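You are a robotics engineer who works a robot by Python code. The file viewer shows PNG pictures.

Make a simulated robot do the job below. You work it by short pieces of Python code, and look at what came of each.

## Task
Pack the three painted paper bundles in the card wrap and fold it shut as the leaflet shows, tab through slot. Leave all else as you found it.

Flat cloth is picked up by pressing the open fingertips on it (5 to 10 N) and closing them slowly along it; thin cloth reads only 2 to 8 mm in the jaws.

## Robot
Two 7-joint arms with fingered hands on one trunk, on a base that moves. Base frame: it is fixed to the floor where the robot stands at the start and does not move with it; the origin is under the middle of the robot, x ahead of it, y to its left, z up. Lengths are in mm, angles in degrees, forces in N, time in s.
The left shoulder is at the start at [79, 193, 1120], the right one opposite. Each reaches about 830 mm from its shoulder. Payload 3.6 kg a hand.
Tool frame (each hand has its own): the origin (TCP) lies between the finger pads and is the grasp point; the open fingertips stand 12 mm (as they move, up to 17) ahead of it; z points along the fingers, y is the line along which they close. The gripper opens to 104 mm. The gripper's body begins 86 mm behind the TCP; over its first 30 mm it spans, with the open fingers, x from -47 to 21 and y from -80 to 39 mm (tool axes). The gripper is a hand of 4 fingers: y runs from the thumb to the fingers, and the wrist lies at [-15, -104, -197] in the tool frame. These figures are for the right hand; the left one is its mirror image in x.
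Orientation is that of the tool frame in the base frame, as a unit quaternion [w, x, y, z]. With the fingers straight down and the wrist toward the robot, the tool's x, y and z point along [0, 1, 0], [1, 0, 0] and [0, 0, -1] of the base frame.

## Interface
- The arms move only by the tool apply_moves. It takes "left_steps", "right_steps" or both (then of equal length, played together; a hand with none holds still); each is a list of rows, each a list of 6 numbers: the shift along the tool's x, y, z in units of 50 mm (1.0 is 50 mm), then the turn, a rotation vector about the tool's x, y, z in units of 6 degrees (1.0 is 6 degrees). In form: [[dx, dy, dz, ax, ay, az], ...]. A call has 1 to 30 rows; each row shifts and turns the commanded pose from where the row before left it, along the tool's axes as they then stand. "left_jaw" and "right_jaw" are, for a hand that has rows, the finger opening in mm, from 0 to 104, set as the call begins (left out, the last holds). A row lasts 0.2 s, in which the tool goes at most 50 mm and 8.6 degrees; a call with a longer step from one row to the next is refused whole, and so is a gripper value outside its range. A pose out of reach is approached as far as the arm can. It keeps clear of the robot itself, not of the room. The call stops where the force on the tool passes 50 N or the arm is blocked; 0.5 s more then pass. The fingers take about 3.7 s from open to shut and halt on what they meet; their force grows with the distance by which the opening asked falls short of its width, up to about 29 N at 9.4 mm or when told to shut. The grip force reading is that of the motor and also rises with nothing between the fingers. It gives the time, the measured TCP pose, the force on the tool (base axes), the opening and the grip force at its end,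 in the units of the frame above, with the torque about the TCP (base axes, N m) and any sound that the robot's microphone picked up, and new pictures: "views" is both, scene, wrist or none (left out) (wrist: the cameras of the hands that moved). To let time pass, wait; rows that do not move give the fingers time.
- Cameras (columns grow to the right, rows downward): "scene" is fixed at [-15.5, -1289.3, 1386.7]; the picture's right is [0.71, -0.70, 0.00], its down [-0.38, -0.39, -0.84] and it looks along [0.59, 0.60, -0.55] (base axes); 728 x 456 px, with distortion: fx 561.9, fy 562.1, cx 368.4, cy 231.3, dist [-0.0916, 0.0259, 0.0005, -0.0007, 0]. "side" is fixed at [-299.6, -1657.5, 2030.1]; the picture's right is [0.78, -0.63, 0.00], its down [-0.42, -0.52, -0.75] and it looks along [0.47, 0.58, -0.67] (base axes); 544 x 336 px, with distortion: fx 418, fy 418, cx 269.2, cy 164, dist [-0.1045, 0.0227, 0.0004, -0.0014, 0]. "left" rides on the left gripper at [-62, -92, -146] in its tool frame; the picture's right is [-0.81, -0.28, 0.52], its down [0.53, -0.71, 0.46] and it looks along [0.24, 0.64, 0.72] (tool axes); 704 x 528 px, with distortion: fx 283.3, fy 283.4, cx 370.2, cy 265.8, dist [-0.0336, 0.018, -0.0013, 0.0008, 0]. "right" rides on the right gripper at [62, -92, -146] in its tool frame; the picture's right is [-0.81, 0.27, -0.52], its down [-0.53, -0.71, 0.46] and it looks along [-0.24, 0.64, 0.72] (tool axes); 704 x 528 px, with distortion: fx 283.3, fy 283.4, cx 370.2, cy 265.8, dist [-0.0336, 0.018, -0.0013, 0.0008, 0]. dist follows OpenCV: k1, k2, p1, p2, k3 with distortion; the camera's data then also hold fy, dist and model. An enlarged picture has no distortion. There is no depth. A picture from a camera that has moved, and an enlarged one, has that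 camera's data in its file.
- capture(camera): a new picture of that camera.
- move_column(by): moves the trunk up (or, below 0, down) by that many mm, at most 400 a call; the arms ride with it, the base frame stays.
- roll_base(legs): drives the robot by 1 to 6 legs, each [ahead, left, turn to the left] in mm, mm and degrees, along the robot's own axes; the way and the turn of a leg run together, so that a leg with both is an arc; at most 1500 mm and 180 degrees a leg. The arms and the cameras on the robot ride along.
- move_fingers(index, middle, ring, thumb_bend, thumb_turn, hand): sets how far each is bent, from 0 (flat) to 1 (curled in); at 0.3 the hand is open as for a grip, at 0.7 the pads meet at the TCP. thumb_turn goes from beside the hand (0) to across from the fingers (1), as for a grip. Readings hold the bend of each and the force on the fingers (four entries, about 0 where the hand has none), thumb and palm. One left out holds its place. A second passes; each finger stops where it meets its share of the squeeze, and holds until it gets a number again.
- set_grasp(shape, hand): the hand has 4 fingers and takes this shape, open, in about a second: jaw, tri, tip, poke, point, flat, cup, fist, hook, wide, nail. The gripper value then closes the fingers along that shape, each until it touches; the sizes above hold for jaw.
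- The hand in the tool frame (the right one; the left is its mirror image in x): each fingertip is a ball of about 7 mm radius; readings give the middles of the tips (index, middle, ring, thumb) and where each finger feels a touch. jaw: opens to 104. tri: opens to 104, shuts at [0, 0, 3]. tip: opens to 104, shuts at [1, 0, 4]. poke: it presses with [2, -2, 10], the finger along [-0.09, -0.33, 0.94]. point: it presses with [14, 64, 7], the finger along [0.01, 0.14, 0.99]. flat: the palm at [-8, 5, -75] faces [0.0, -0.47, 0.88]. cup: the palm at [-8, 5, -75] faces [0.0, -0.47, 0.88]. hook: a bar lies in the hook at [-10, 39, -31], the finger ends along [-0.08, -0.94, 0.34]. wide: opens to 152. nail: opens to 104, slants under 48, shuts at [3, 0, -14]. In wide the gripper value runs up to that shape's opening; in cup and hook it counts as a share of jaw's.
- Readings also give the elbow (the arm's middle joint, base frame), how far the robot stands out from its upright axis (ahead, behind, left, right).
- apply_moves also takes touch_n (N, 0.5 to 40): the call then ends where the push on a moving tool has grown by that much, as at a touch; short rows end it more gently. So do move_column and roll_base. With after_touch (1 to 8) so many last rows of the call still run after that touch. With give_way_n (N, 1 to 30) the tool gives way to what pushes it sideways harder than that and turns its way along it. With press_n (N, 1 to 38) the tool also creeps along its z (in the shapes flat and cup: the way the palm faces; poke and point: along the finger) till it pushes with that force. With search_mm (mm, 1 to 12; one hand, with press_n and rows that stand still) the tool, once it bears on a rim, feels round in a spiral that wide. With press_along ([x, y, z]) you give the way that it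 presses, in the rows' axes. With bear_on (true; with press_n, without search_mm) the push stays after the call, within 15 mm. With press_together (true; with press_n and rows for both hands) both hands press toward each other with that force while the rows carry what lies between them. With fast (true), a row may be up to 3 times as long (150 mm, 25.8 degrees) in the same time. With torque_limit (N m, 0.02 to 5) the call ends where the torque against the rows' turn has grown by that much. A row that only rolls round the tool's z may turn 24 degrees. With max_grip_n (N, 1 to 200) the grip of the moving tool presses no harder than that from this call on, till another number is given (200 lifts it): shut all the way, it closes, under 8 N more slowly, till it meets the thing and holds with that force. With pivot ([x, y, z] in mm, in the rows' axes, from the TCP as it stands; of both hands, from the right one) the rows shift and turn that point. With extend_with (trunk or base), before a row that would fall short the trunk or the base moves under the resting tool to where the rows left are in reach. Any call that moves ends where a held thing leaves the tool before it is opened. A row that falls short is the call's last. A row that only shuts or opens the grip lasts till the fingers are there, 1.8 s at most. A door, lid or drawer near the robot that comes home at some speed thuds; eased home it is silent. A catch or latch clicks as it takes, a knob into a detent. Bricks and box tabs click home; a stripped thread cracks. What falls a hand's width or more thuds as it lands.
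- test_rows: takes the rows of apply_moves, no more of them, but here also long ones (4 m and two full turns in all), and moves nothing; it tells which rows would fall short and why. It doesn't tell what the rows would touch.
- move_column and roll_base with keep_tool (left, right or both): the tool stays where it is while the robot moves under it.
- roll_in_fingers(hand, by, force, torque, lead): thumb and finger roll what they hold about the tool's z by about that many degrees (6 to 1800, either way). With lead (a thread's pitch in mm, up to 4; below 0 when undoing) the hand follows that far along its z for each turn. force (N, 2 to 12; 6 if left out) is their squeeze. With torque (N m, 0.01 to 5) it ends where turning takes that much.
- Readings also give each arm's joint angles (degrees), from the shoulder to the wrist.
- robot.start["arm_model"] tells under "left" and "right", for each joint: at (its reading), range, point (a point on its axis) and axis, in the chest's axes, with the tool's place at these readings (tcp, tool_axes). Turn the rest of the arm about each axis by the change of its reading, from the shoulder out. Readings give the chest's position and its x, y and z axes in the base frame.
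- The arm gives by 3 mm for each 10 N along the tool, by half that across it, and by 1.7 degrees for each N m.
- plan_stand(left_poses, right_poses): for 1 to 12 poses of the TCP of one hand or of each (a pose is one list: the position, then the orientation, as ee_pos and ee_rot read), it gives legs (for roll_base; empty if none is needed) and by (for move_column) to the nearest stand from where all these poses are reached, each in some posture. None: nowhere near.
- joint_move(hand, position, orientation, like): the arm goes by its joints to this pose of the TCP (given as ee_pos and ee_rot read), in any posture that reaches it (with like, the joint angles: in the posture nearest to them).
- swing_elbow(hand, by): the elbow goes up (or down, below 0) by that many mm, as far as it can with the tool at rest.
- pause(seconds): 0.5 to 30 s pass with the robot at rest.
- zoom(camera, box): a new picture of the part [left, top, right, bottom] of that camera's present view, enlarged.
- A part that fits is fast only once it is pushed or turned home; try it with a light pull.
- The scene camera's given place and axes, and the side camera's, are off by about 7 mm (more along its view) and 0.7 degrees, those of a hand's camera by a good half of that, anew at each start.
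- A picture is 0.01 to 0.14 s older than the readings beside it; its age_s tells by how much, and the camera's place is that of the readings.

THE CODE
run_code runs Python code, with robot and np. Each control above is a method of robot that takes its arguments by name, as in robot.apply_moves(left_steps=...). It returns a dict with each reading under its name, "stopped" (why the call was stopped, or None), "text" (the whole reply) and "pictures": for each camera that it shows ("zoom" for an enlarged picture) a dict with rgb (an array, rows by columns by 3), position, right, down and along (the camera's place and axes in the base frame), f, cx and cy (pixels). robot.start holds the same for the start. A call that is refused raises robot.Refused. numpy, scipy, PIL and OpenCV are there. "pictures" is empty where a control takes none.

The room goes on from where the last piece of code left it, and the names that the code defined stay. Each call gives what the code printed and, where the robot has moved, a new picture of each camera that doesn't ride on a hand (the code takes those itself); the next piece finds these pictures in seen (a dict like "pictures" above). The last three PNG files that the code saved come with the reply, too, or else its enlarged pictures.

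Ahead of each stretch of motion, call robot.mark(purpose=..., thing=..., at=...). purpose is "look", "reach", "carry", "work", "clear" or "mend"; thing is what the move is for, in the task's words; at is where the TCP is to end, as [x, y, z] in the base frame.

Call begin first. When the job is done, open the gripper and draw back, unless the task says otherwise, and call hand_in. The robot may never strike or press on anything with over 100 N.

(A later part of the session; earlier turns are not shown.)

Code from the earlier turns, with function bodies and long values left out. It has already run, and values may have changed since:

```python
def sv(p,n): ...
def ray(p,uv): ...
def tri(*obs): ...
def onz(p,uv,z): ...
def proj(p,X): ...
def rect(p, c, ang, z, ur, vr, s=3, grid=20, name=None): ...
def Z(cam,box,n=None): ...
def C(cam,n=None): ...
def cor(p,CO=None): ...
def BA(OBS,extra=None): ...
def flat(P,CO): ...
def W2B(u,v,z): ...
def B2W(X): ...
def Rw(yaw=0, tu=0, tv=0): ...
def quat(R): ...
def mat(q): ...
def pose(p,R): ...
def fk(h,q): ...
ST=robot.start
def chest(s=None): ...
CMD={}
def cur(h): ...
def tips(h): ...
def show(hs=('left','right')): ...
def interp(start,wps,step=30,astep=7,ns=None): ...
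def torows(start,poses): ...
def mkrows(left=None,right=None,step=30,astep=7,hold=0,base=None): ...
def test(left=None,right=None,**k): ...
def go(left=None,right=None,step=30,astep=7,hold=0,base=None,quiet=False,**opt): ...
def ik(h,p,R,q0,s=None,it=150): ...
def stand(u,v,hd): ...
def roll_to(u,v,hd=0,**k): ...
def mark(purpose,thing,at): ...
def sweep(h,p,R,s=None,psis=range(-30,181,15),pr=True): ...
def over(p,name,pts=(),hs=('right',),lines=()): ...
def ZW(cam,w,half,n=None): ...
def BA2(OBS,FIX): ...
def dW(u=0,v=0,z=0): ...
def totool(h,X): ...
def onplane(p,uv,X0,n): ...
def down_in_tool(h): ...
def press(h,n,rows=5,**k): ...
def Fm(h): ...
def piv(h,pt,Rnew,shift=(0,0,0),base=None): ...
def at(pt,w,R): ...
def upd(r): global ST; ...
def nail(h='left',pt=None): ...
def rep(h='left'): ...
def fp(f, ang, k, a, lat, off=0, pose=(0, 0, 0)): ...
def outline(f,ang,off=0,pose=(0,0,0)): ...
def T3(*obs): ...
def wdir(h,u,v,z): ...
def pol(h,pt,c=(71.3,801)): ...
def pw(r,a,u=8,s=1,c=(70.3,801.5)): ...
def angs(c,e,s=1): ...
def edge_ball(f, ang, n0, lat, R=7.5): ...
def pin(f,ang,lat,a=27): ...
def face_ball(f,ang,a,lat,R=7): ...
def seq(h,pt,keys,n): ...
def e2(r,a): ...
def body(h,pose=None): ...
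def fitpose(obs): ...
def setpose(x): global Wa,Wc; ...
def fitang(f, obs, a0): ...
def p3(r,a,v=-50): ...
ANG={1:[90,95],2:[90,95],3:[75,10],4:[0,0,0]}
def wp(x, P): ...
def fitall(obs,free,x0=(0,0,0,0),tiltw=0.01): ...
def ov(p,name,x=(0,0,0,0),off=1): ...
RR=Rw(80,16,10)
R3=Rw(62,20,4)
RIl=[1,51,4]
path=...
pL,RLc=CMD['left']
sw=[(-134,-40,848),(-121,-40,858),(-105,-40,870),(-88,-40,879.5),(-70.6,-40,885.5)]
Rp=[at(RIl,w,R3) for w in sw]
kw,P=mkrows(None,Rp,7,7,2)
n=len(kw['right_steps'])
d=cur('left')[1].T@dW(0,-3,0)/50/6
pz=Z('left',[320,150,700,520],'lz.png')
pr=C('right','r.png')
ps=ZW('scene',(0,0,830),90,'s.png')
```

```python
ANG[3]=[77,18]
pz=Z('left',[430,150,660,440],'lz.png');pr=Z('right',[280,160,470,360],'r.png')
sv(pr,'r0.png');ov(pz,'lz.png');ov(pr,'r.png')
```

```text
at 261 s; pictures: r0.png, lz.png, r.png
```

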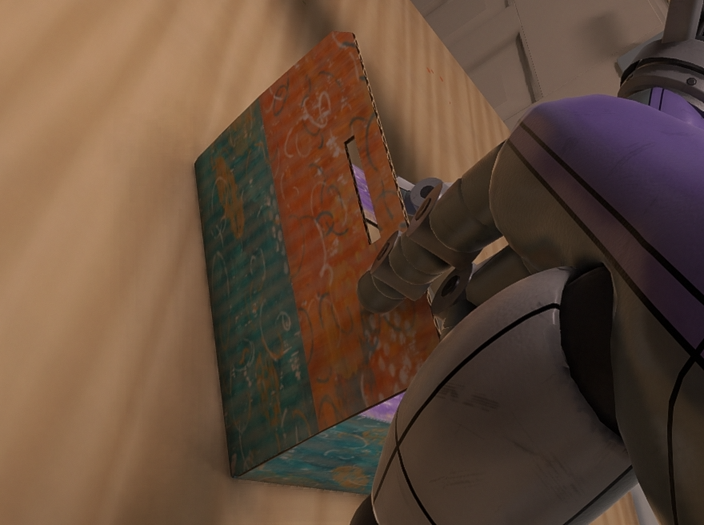

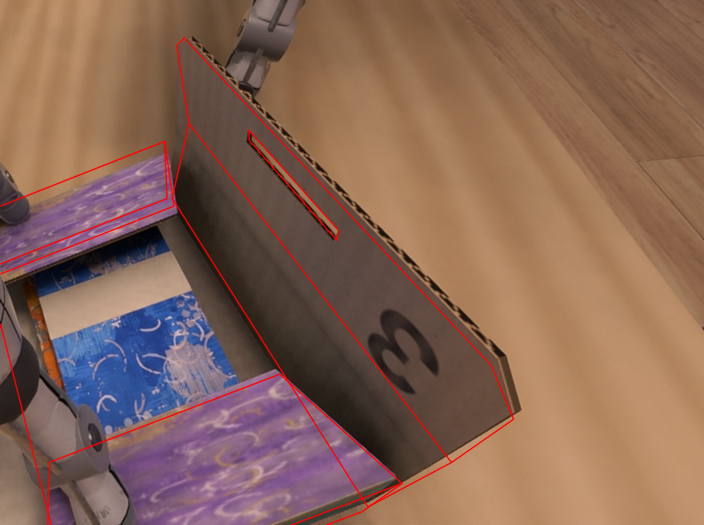

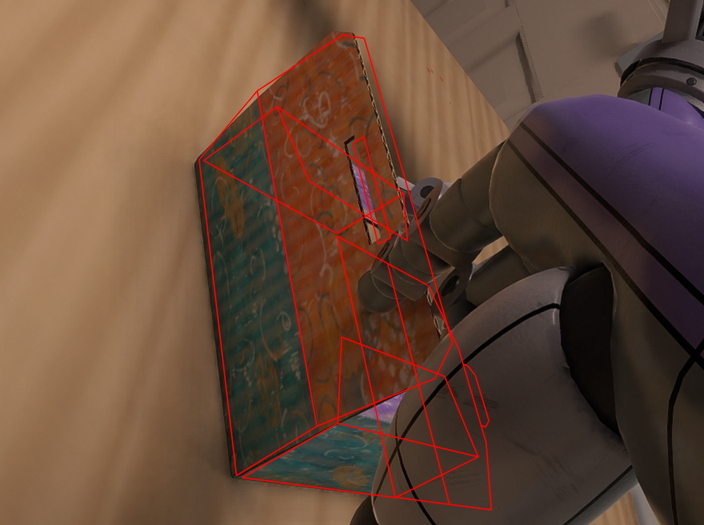

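```python
RI=[-0.4,57.9,1.8]
sw=[(-56,-38,891.5),(-45.5,-39,891.5),(-38,-39,889.5),(-32,-39,886.5)]
Rp=[at(RI,w,R3) for w in sw]
mark('work','card wrap flap 3',Rp[-1][0])
r=go(None,Rp,step=4,hold=2,touch_n=4.5)
rep('left');rep('right')
ANG[3]=[90,38];ANG[2]=[98,80]
pz=Z('left',[320,150,700,520],'lz.png');pr=Z('right',[250,160,480,390],'r.png');ps=ZW('scene',(0,0,830),90,'s.png')
ov(pz,'lz.png');ov(pr,'r.png');ov(ps,'s.png')
```

```text
t 263.8 stopped: None {}
right W [-58.6 -90.  876.3] F [-3.5 -1.   0.2] w 91.1 gf 0.1 ff [2.5, 0.0, 0.0, 0.0, 0.0, 0.0] q [ 71.  53. -42. 118.  84. -57. -42.] elb [-417. -311.  976.]
tips [[21.4, -57.9, 848.9], [23.5, 55.2, 854.1]] nail [ 21.1  48.9 846.7] 
tool tips [-0.2, 48.9, 5.4] [0.2, -64.1, -1.9] touch [[1.0, 49.0, 8.9], None, None, [3.2, -63.1, 5.5]] [[21.5, -58.0, 845.2], [24.1, 54.1, 846.2]] 
FL [0.66 0.69 5.48] FR [-2.46  0.05  0.77]
tips [[-35.3, -46.1, 884.4], [-84.3, -141.2, 862.0]] nail [ -78.9 -135.3  855.9] 
tool tips [-0.1, 50.2, 3.2] [0.2, -59.1, 1.3] touch [[-5.3, 54.4, 9.1], None, None, None] [[-27.2, -44.6, 881.2]] 
FL [0.66 0.69 5.48] FR [-2.46  0.05  0.77]
at 265 s; pictures: scene, side, lz.png, r.png, s.png
```

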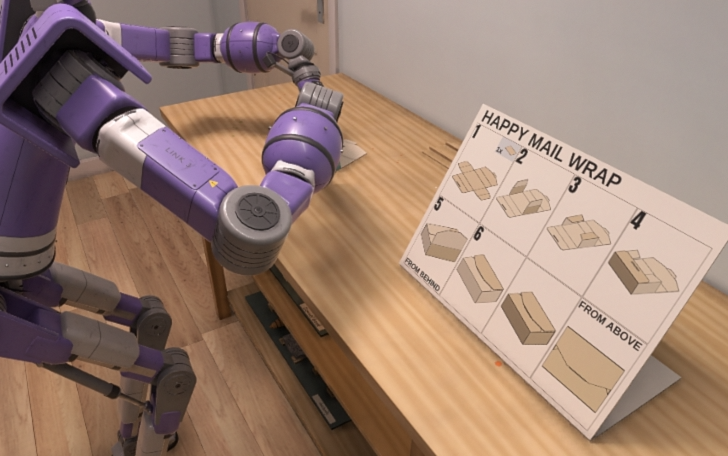

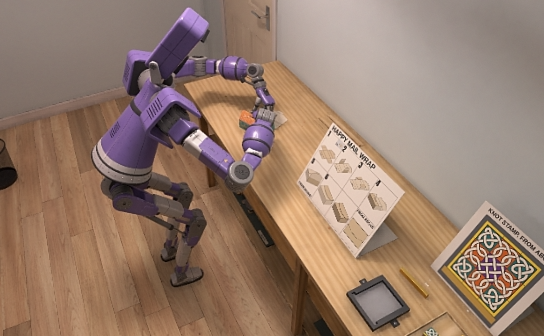

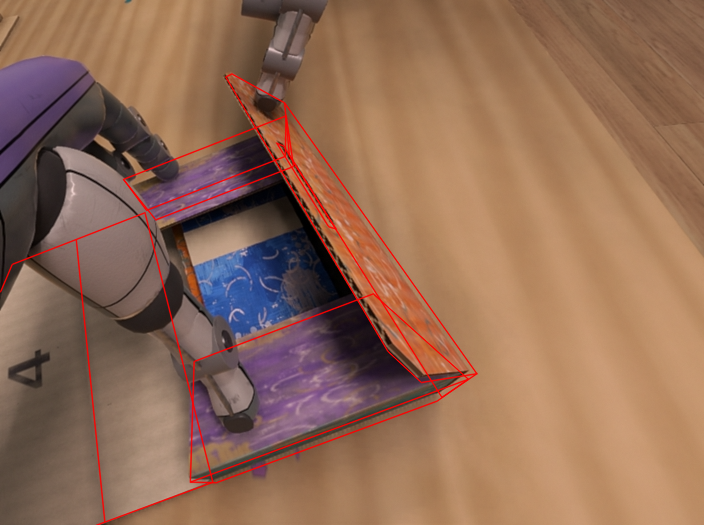

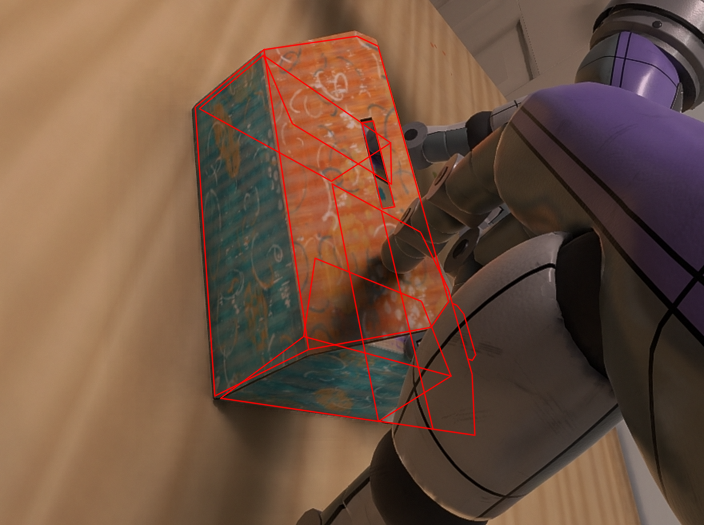

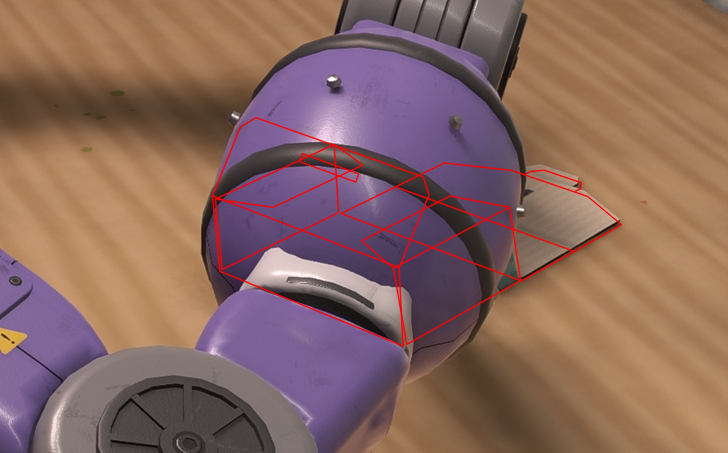

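```python
RI=[-0.1,50.2,3.2]
sw=[(-33,-45,876),(-31.5,-43,867.3),(-29,-40,860.5),(-27,-38,856)]
Rp=[at(RI,w,R3) for w in sw]
mark('work','card wrap flap 3',Rp[-1][0])
r=go(None,Rp,step=3.5,hold=3,touch_n=7)
rep('left');rep('right')
ANG[3]=[90,88];ANG[2]=[101,78]
pz=Z('left',[320,190,660,500],'lz.png');pr=Z('right',[250,160,480,390],'r.png');ps=ZW('side',(0,0,830),55,'s.png')
ov(pz,'lz.png');ov(pr,'r.png')
```

```text
t 268.3 stopped: None {}
right W [-49.3 -82.3 849.2] F [-0.1 -2.   3. ] w 91.4 gf 0.0 ff [3.3, 0.0, 0.0, 0.0, 0.0, 0.1] q [ 69.  50. -44. 115.  81. -54. -44.] elb [-414. -301.  960.]
tips [[21.7, -57.5, 848.7], [23.2, 58.1, 853.4]] nail [ 20.8  51.8 846. ] 
tool tips [-0.7, 50.3, 4.8] [-0.7, -65.2, -1.9] touch [[1.0, 49.1, 9.0], None, None, [1.6, -64.3, 4.7]] [[22.0, -56.4, 844.1], [23.4, 57.1, 846.4]] 
FL [1.14 0.53 5.29] FR [ 0.28 -1.47  3.39]
tips [[-27.2, -39.7, 855.3], [-75.1, -133.4, 834.5]] nail [ -69.7 -127.5  828.5] 
tool tips [1.0, 48.2, 4.9] [0.2, -59.1, 1.3] touch [[3.6, 48.5, 9.7], None, None, None] [[-27.5, -37.8, 850.2]] 
FL [1.14 0.53 5.29] FR [ 0.28 -1.47  3.39]
at 269 s; pictures: scene, side, s.png, lz.png, r.png
```

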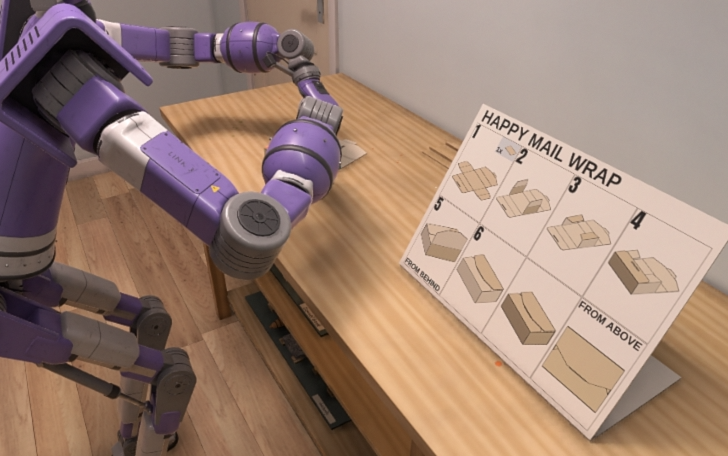

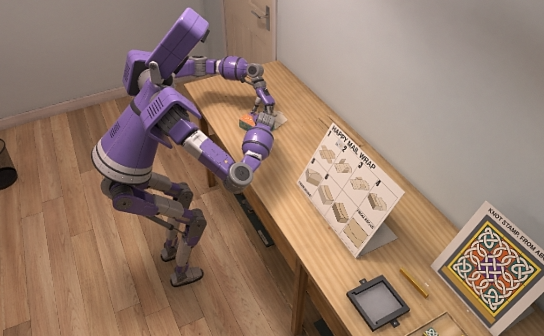

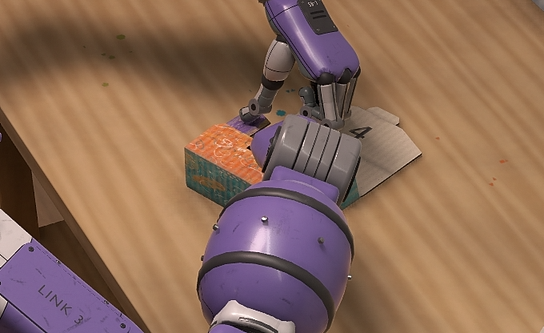

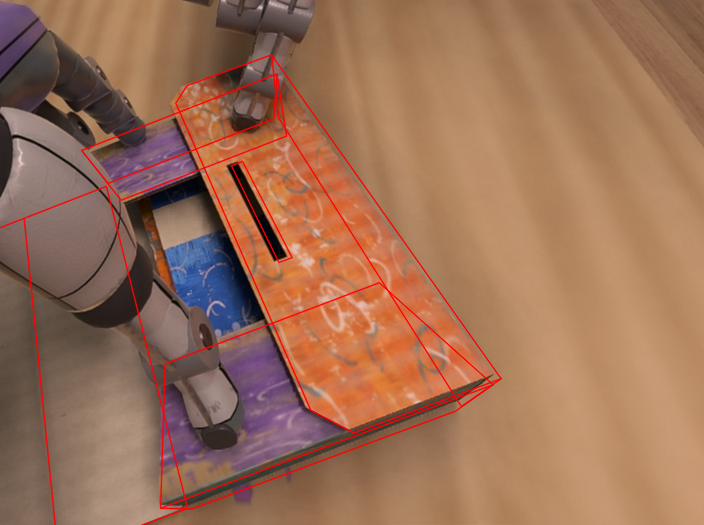

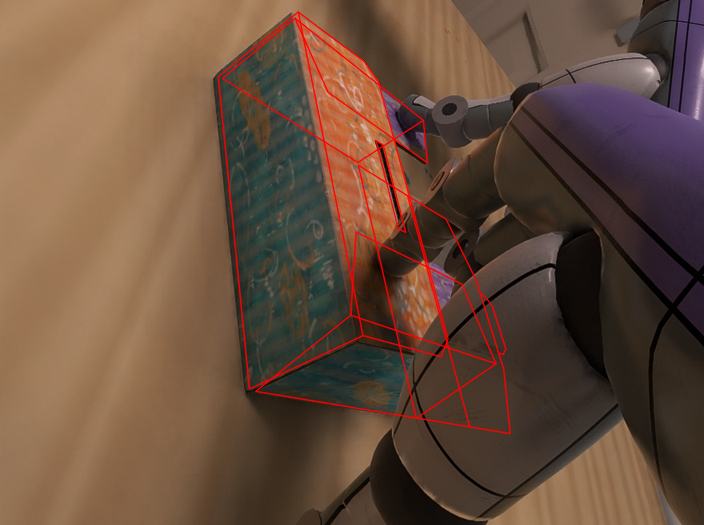

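```python
p,R=cur('right')
d=R@np.array([0.5,-10,3.0]);print(d)
mark('work','card wrap flap 3',p+d)
r=go(None,[(p+d,R)],step=2,hold=3,press_n=5,press_along=wdir('right',0,0,-1),bear_on=True)
rep('left');rep('right')
pz=Z('left',[320,190,660,500],'lz.png');pr=Z('right',[250,160,480,390],'r.png')
ov(pz,'lz.png');ov(pr,'r.png')
```

```text
[-2.52974687 -8.70048206 -5.2107574 ]
t 271.7 stopped: None {}
right W [-53.6 -87.4 844.8] F [0.8 2.8 5.4] w 90.8 gf 0.1 ff [4.9, 0.1, 0.0, 0.0, 0.0, 0.0] q [ 68.  51. -43. 115.  83. -53. -46.] elb [-422. -300.  960.]
tips [[21.5, -57.6, 848.5], [23.7, 54.9, 852.8]] nail [ 21.3  48.6 845.4] 
tool tips [-0.3, 48.7, 5.1] [0.2, -63.7, -1.4] touch [[0.8, 48.9, 9.0], None, None, None] [[21.4, -57.8, 844.4]] 
FL [-0.02  0.99  5.24] FR [0.45 2.51 4.55]
tips [[-29.1, -40.0, 854.0], [-79.1, -138.6, 829.7]] nail [ -73.7 -132.6  823.8] 
tool tips [0.4, 54.1, 3.6] [0.2, -59.1, 1.3] touch [[2.4, 52.7, 7.8], None, None, None] [[-29.9, -39.9, 849.2]] 
FL [-0.02  0.99  5.24] FR [0.45 2.51 4.55]
at 272 s; pictures: scene, side, lz.png, r.png
```

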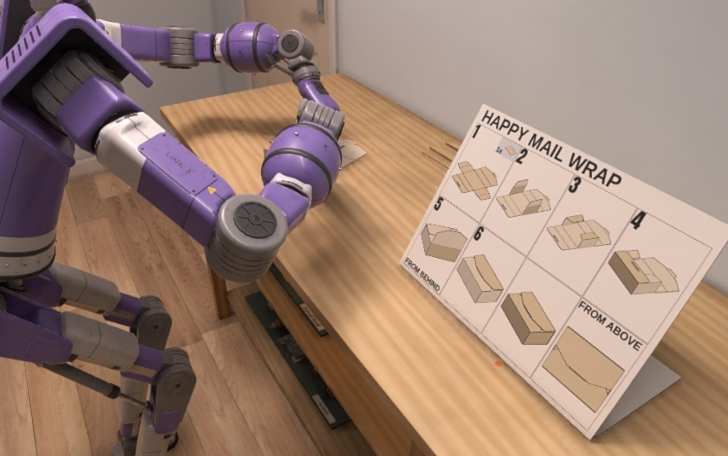

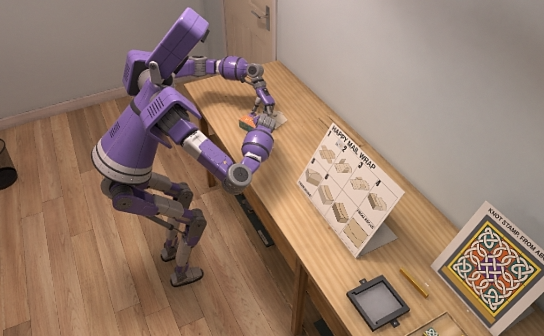

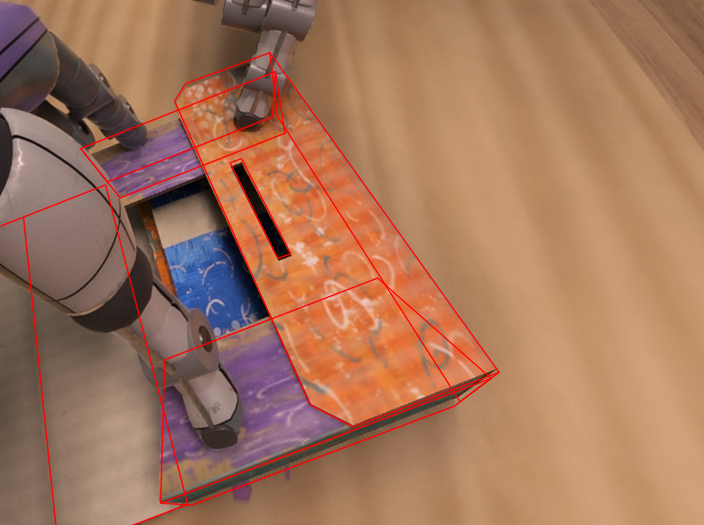

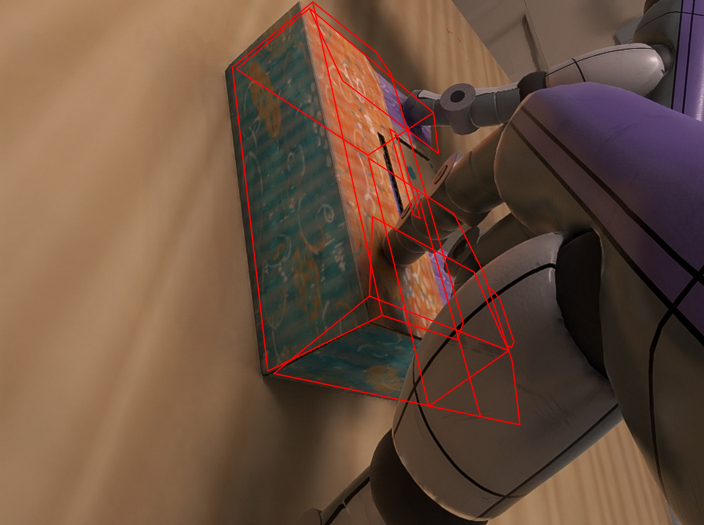

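```python
pL,RLc=cur('left');p,R=cur('right')
Lp=[(pL+dW(0,-2,6),RLc,2),(pL+dW(6,-2,24),RLc,7)]
mark('clear','card wrap side flaps 1 and 2',Lp[-1][0])
r=go(Lp,[(p+dW(2.5,3.5,0),R,1.5)],hold=0)
upd(robot.set_grasp(shape='nail',hand='left'));show()
rep('right')
ANG[2]=[92,85]
pz=Z('left',[320,190,660,520],'lz.png');pr=Z('right',[250,160,480,390],'r.png');ps=ZW('side',(0,0,830),55,'s.png')
ov(pz,'lz.png');ov(pr,'r.png')
```

```text
t 274.3 stopped: None {}
left W [ 29.1  -9.5 874.2] F [ 0.3  0.8 -0.4] w 102.8 gf 0.1 ff [0.0, 0.1, 0.0, 0.1, 0.0, 0.1] q [101.  30. -69.  80. 101. -68. -21.] elb [ -36.  352. 1030.]
right W [-51.8 -84.8 845.3] F [-1.2  0.8  7.2] w 90.9 gf 0.0 ff [7.3, 0.0, 0.1, 0.1, 0.0, 0.0] q [ 68.  51. -43. 115.  83. -53. -46.] elb [-418. -301.  961.]
t 275.3 stopped: None {}
left W [ 29.1  -9.6 874.2] F [-0.3 -0.2  0.1] w 102.8 gf 0.0 ff [0.0, 0.1, 0.0, 0.0, 0.0, 0.0] q [101.  30. -69.  80. 101. -68. -21.] elb [ -36.  352. 1030.]
right W [-51.7 -84.9 845.3] F [-2.4  0.6  8.6] w 90.9 gf 0.1 ff [7.4, 0.1, 0.1, 0.0, 0.0, 0.1] q [ 68.  51. -43. 115.  83. -53. -46.] elb [-420. -300.  957.]
tips [[-28.5, -41.4, 853.4], [-77.1, -136.1, 830.0]] nail [ -71.6 -130.   824.1] 
tool tips [-0.2, 49.8, 4.1] [0.2, -59.1, 1.3] touch [[3.6, 53.0, 9.9], None, None, None] [[-28.3, -36.3, 847.7]] 
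FL [-0.33 -0.15  0.1 ] FR [-2.44  0.57  8.6 ]
at 276 s; pictures: scene, side, s.png, lz.png, r.png
```

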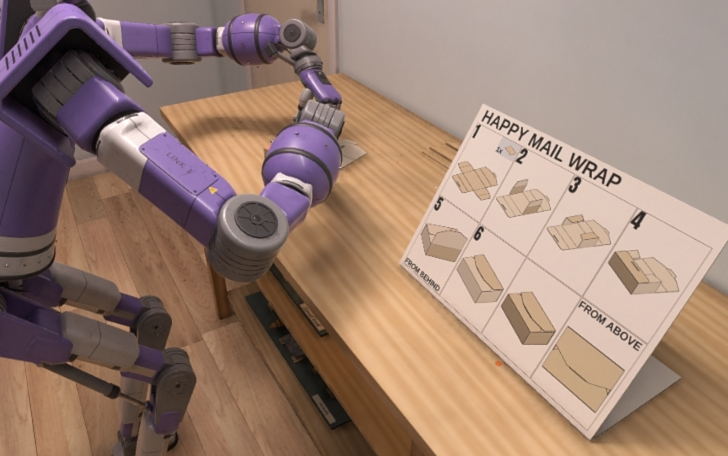

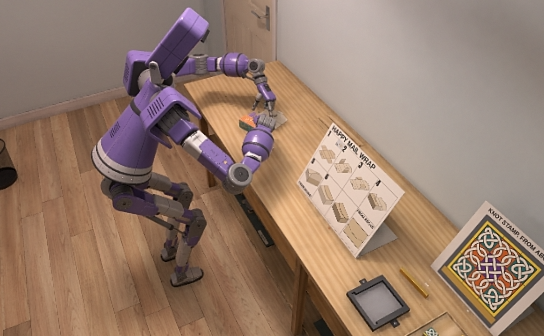

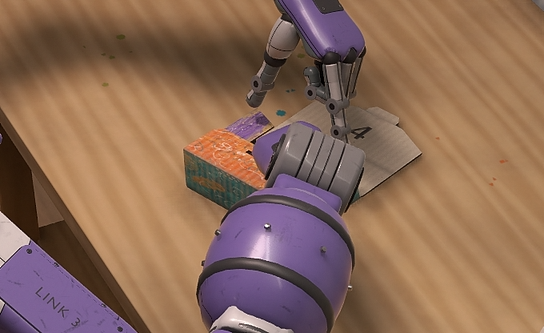

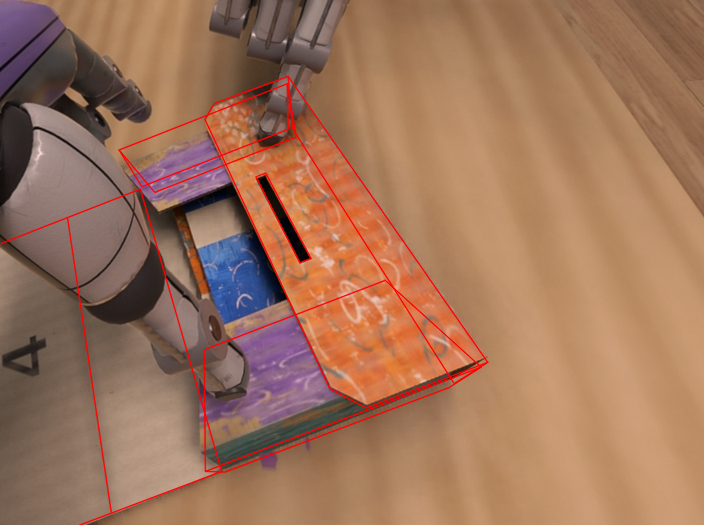

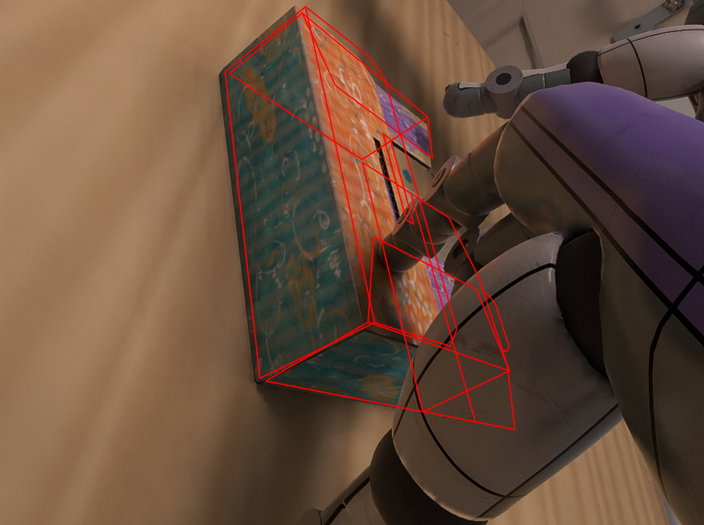

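```python
mark('work','card wrap flap 3',cur('right')[0])
press('right',11,rows=4,bear_on=True);rep('right')
LN=[0,23,-6]
RS=Rw(0,-4,0)
Lp=[(W2B(75,-5,882),Rw(-65,-14,-1)),(W2B(140,-2,868),Rw(-28,-8,0)),at(LN,(184,0,826),RS)]
test(Lp,None,step=30)
test(Lp+[at(LN,(184,0,800),RS),at(LN,(174,0,808),Rw(24,-4,-22)),at(LN,(170,0,810),Rw(12,16,-22)),at(LN,(150,0,810),Rw(0,5,-15)),at(LN,(90,0,910),Rw(0,30,-20))],None,step=100,astep=20)
```

```text
t 277.4 stopped: None {}
right W [-51.5 -84.5 844.3] F [-1.8  0.3  9.1] w 90.9 gf 0.0 ff [9.5, 0.0, 0.1, 0.0, 0.0, 0.0] q [ 67.  51. -43. 115.  83. -53. -46.] elb [-420. -300.  957.]
mean [-1.71  0.09  9.02]
tips [[-27.7, -39.1, 853.5], [-76.9, -135.6, 828.8]] nail [ -71.4 -129.6  822.9] 
tool tips [0.1, 52.0, 3.6] [0.2, -59.1, 1.3] touch [[2.2, 53.4, 9.4], None, None, None] [[-26.8, -36.3, 847.8]] 
FL [-0.11  0.11  0.02] FR [-1.71  0.09  9.02]
15 rows: every row is in reach
left fingertips at the last pose, as now bent (base frame): [[886.0, -343.0, 815.0], [827.0, -342.0, 869.0], [822.0, -327.0, 877.0], [770.0, -360.0, 824.0]]
14 rows: every row is in reach
left fingertips at the last pose, as now bent (base frame): [[793.0, -353.0, 919.0], [713.0, -351.0, 927.0], [704.0, -336.0, 927.0], [694.0, -387.0, 864.0]]
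at 278 s; pictures: scene, side
```

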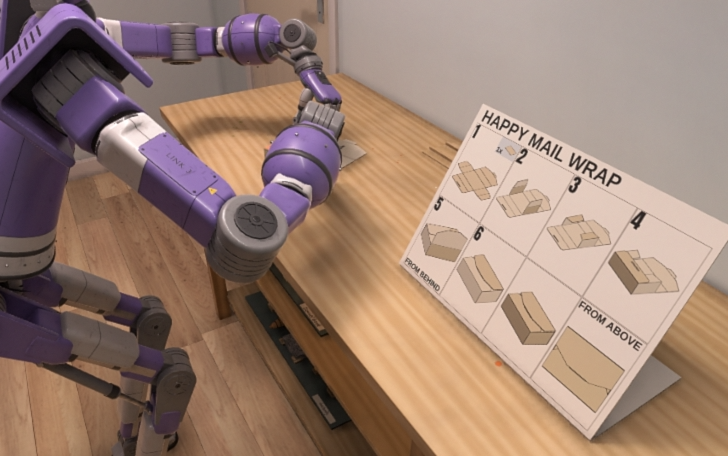

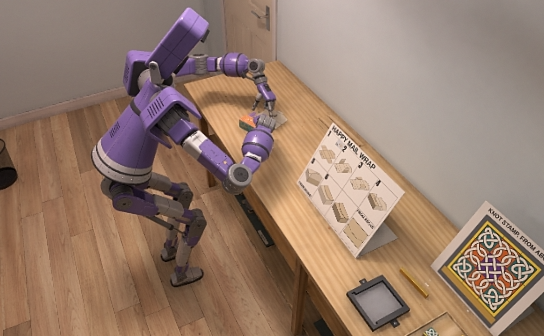

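```python
Lp=[(W2B(75,-5,882),Rw(-65,-14,-1)),(W2B(140,-2,862),Rw(-28,-8,0)),at(LN,(184,0,812),RS)]
mark('reach','card wrap tab',Lp[-1][0])
r=go(Lp,None,step=30,hold=1,left_jaw=39)
show(('right',));rep('left');rep('right')
pz=ZW('left',(165,0,802),120,'lz.png');ps=ZW('scene',(150,0,810),50,'s.png');pl=C('left','l.png')
ov(pz,'lz.png');ov(ps,'s.png')
```

```text
t 281.4 stopped: None {}
left W [159.4  -1.1 809. ] F [-0.5 -0.6  0.1] w 40.4 gf 0.1 ff [0.0, 0.0, 0.1, 0.0, 0.0, 0.0] q [106.  19. -85.  73.  44. -78.  80.] elb [ -30.  285. 1039.]
t 281.4 stopped: None {}
right W [-50.4 -85.9 843.7] F [-1.4 -0.7 11. ] w 90.8 gf 0.1 ff [10.7, 0.1, 0.0, 0.0, 0.0, 0.0] q [ 67.  51. -43. 114.  83. -53. -46.] elb [-421. -302.  959.]
tips [[186.7, -2.9, 820.8], [132.8, -1.7, 826.7]] nail [138.4  -1.7 818.4] 
tool tips [-1.7, 26.4, -13.7] [-0.7, -27.8, -15.8] touch [] [] 
FL [-0.5  -0.63  0.1 ] FR [-1.42 -0.7  11.  ]
tips [[-27.8, -41.4, 851.7], [-75.8, -136.9, 827.9]] nail [ -70.3 -130.8  822.1] 
tool tips [1.1, 50.3, 4.4] [0.2, -59.1, 1.3] touch [[2.5, 53.9, 8.3], None, None, None] [[-26.0, -37.3, 848.6]] 
FL [-0.5  -0.63  0.1 ] FR [-1.42 -0.7  11.  ]
at 283 s; pictures: scene, side, l.png, lz.png, s.png
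```

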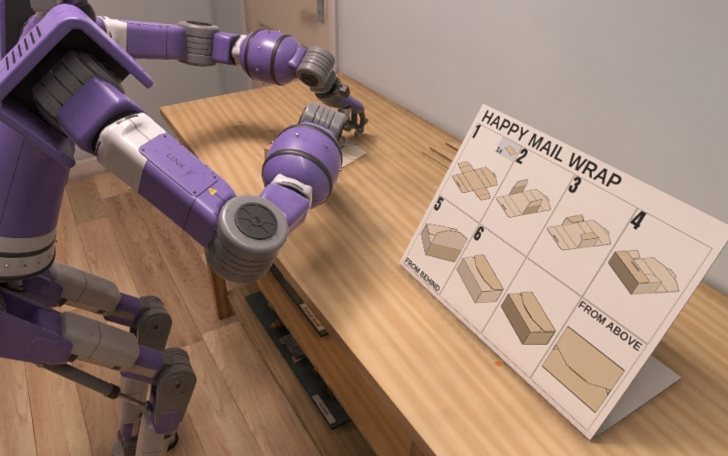

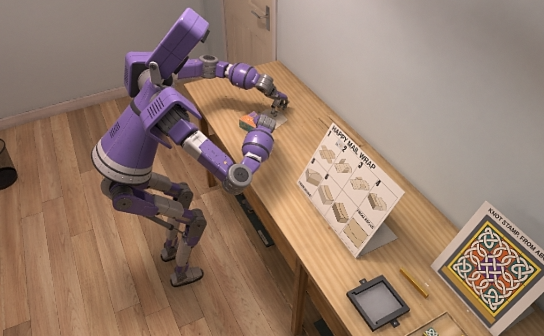

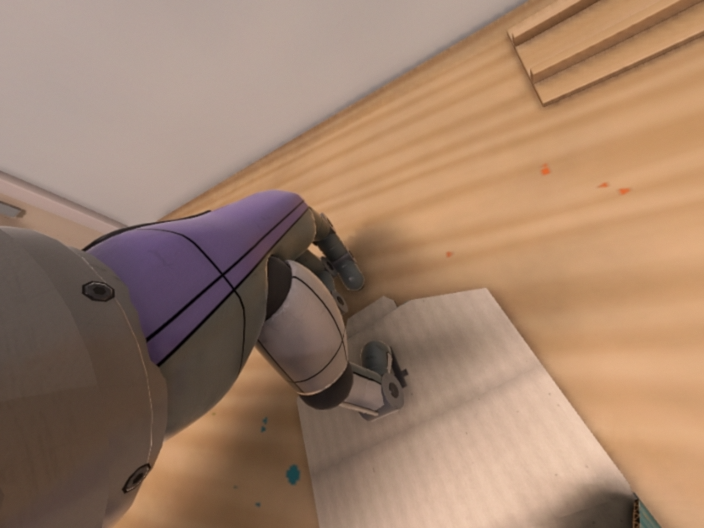

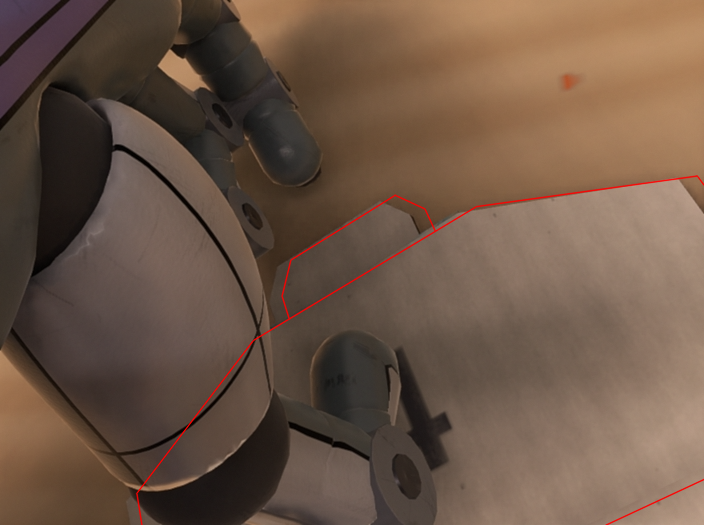

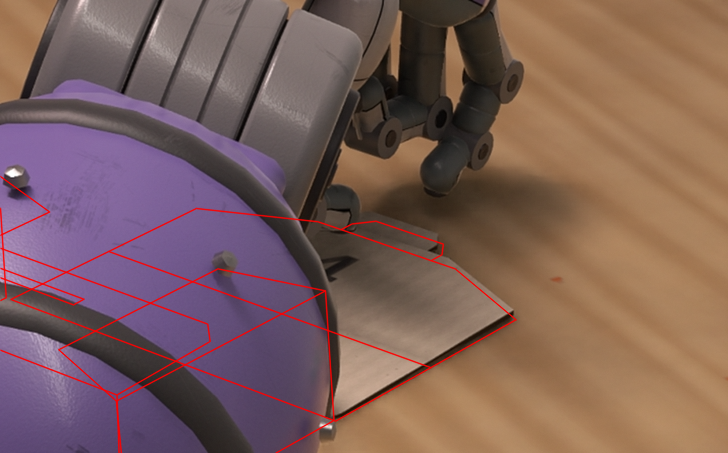

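```python
for a,b in [((384,201),(437,234)),((681,179),(513,311)),((461,212),(446,257))]:
    print(T3((pz,a),(ps,b)))
ps2=ZW('scene',(150,-20,803),30,'s.png');pd=ZW('side',(120,-20,803),35,'d.png');pr=Z('right',[250,160,480,390],'r.png')
```

```text
(array([172.5, -13.4, 804.2]), [0.4, 0.4])
(array([143.8, -68.3, 802.3]), [0.6, 0.6])
(array([159.9, -27.8, 804.5]), [0.0, 0.0])
at 285 s; pictures: s.png, d.png, r.png
```

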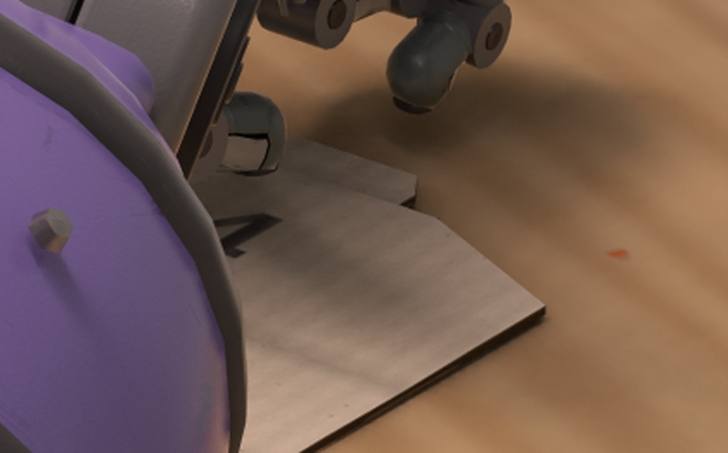

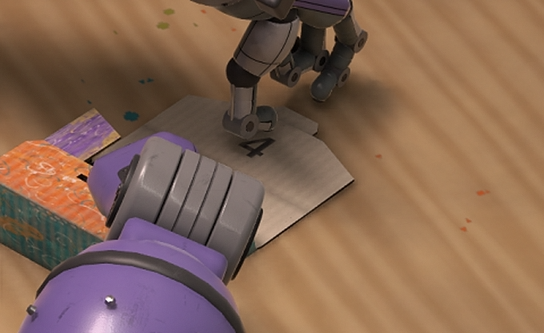

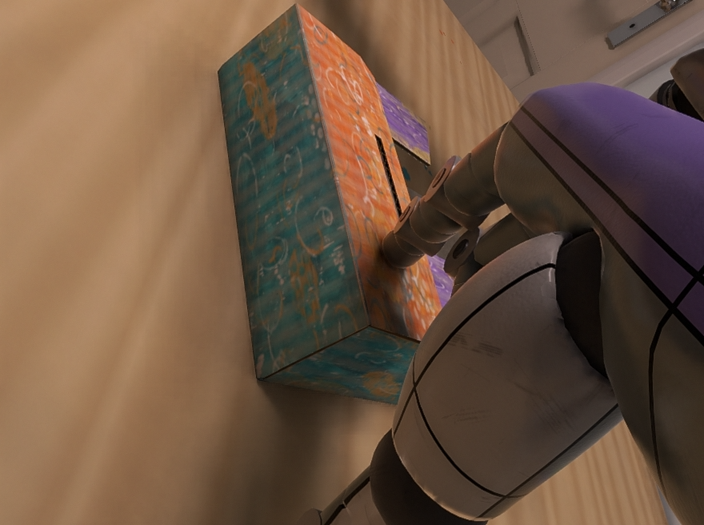

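```python
p,R=cur('left')
mark('reach','card wrap tab',p+dW(-12,5,-13))
r=go([(p+dW(-1,5,-10.5),RS)],None,step=5,quiet=True)
press('left',2.5,rows=5);rep('left')
p,R=cur('left')
r=go([(p+dW(-14,0,0),R)],None,step=1.5,hold=2,touch_n=3.5)
rep('left');show(('right',))
pz=ZW('left',(165,0,802),80,'lz.png');ps=ZW('scene',(160,-5,808),30,'s.png');pd=ZW('side',(150,-10,803),25,'d.png')
```

```text
t 287.9 stopped: None {}
left W [159.4   4.4 794.5] F [ 0.2 -0.8  2.6] w 41.1 gf 0.0 ff [2.3, 0.1, 0.1, 0.0, 0.0, 0.0] q [106.  19. -87.  73.  44. -76.  81.] elb [ -34.  285. 1036.]
mean [0.37 0.13 1.44]
tips [[186.1, 3.6, 806.9], [132.7, 3.7, 812.2]] nail [138.4   3.7 803.9] 
tool tips [-1.0, 25.8, -14.2] [-0.7, -27.8, -15.8] touch [[-4.5, 22.5, -6.5], None, None, None] [[182.3, 0.0, 799.5]] 
FL [0.37 0.13 1.44] FR [-0.09 -0.99 10.79]
t 290.4 stopped: stopped in row 9 (left hand): the force on the tool changed by as much as was asked; the commanded pose now lies on the row's line, as far along as the tool got {}
left W [152.5   2.5 795.6] F [ 2.7 -0.4  2.9] w 40.3 gf 0.2 ff [4.6, 0.1, 0.0, 0.0, 0.0, 0.0] q [106.  19. -87.  75.  43. -78.  83.] elb [ -30.  289. 1035.]
tips [[180.8, 2.0, 808.2], [125.8, 1.6, 813.1]] nail [131.5   1.7 804.8] 
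tool tips [-0.6, 27.4, -14.3] [-0.7, -27.8, -15.8] touch [[-1.6, 23.0, -6.4], None, None, None] [[175.9, 1.0, 800.6]] 
FL [ 2.67 -0.4   2.9 ] FR [-0.08 -1.2  10.8 ]
t 290.4 stopped: stopped in row 9 (left hand): the force on the tool changed by as much as was asked; the commanded pose now lies on the row's line, as far along as the tool got {}
right W [-51.4 -84.8 843.4] F [-0.1 -1.2 10.8] w 91.4 gf 0.1 ff [11.0, 0.1, 0.0, 0.1, 0.0, 0.0] q [ 67.  51. -43. 114.  83. -53. -46.] elb [-424. -303.  960.]
at 292 s; pictures: scene, side, lz.png, s.png, d.png
```

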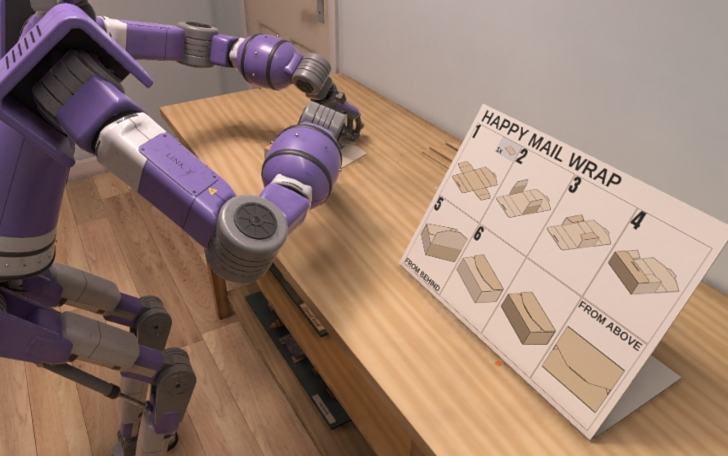

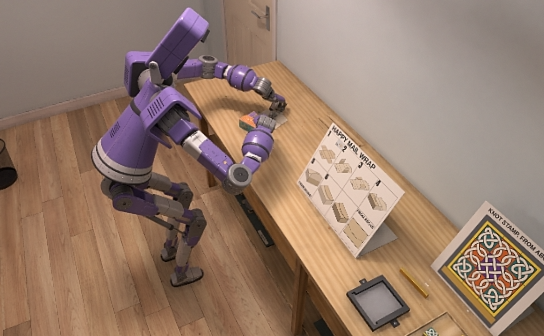

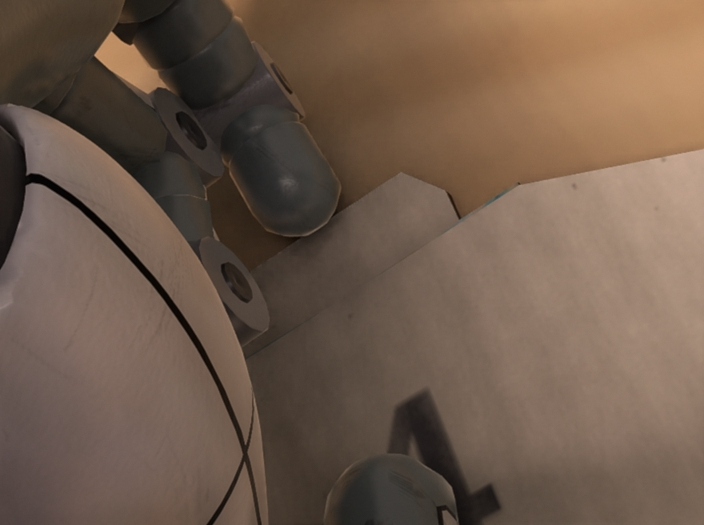

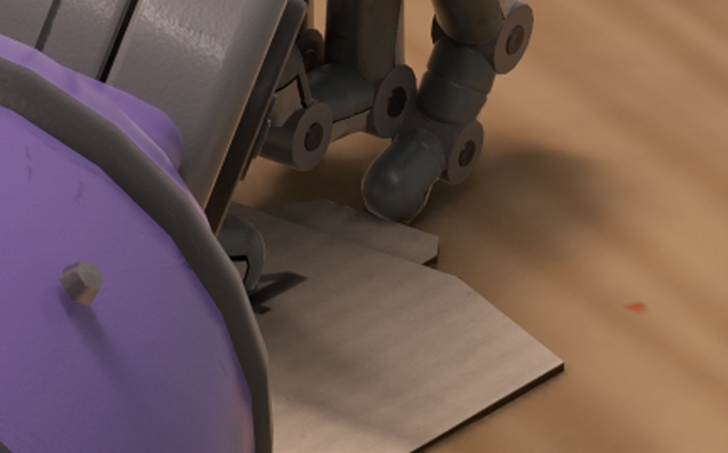

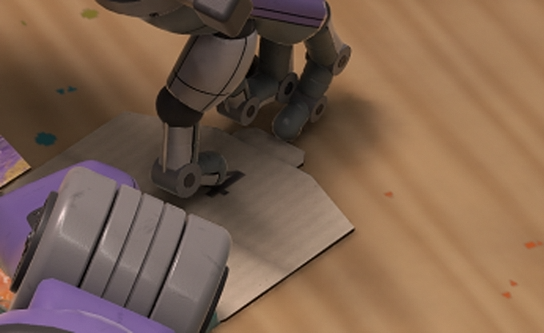

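```python
for a,b in [((460,219),(421,262)),((447,191),(438,253)),((401,172),(438,237)),((520,184),(456,276))]:
    print(T3((pz,a),(ps,b)))
pz2=ZW('left',(166,-16,802),30,'lz.png');ps2=ZW('scene',(166,-5,803),12,'s.png')
```

```text
(array([160.9, -18.2, 802.8]), [0.5, 0.5])
(array([166.1, -18.2, 802.8]), [0.7, 0.7])
(array([173.4, -12.6, 802.3]), [0.5, 0.5])
(array([160.5, -27.8, 802.6]), [0.4, 0.4])
at 294 s; pictures: lz.png, s.png
```

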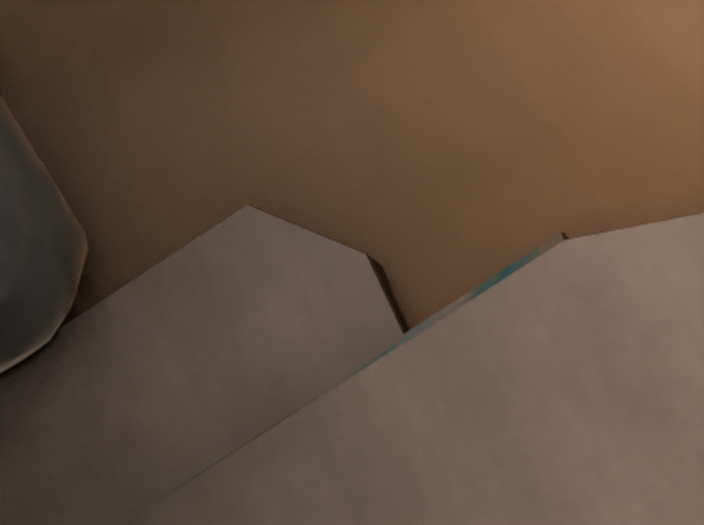

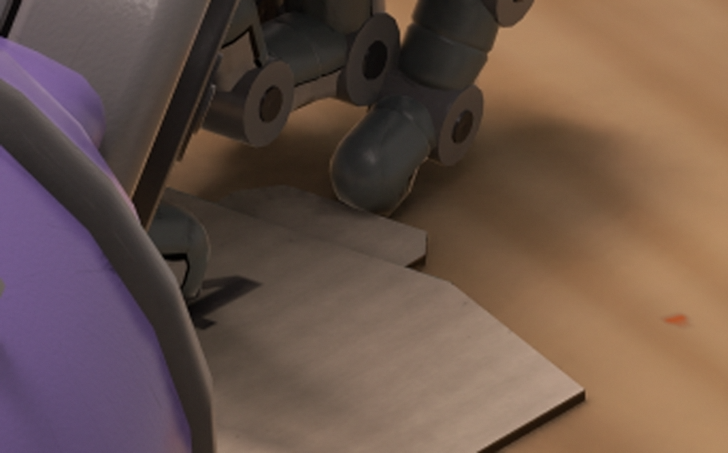

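```python
p,R=cur('left')
for a,b in [((237,282),(296,138)),((190,130),(397,100)),((282,74),(461,150))]:
    X,e=T3((pz,a),(ps,b));print(X,e,(R.T@(W2B(*X)-p)).round(1))
print(ST['left_fingertips'])
```

```text
[154.6   7.1 825.7] [1.4, 1.4] [  4.6   0.2 -30.2]
[184.9   7.6 823.3] [0.6, 0.6] [  5.   30.6 -29.7]
[192.6  -4.3 813. ] [0.1, 0.1] [ -7.   38.9 -19.9]
[[-0.6, 27.4, -14.3], [8.6, -4.7, -46.3], [24.9, -7.7, -55.1], [-0.7, -27.8, -15.8]]
at 294 s; pictures: none, as the robot has not moved
```

```python
LN=[-0.6,23,-6.4]
keys=[(0,-4,0,0,0,0),(0,-4,0,-1,0,1.0),(0,-3,-20,-1,0,6),(22,5,-20,-1,0,7)]
S=seq('left',LN,keys,[3,6,6])
mark('work','card wrap tab',S[-1][0])
r=go(S,None,step=50,astep=8,hold=2,press_n=3.8,press_along=wdir('left',-1,0,0))
rep('left');show(('right',))
pz=ZW('left',(165,0,805),80,'lz.png');ps=ZW('scene',(160,-5,808),30,'s.png');pd=ZW('side',(150,-10,803),25,'d.png')
```

```text
t 298.2 stopped: None {}
left W [155.2  -6.4 799.6] F [ 3.6  1.  -0.6] w 41.2 gf 0.1 ff [4.2, 0.0, 0.1, 0.1, 0.0, 0.1] q [ 97.  22. -78.  83.  30. -80. 112.] elb [ -42.  310. 1001.]
tips [[179.6, 8.2, 811.6], [128.4, -12.1, 816.3]] nail [134.8 -12.4 808.5] 
tool tips [-0.6, 27.4, -14.3] [-0.7, -27.8, -15.8] touch [[3.3, 22.9, -8.3], None, None, None] [[174.5, 7.9, 804.9]] 
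FL [4.06 0.67 0.57] FR [-1.69 -1.33 10.76]
t 298.2 stopped: None {}
right W [-51.8 -84.7 843.3] F [-2.2 -0.4 10.9] w 91.8 gf 0.0 ff [10.9, 0.1, 0.0, 0.0, 0.0, 0.0] q [ 67.  51. -43. 114.  83. -53. -46.] elb [-424. -303.  960.]
at 299 s; pictures: scene, side, lz.png, s.png, d.png
```

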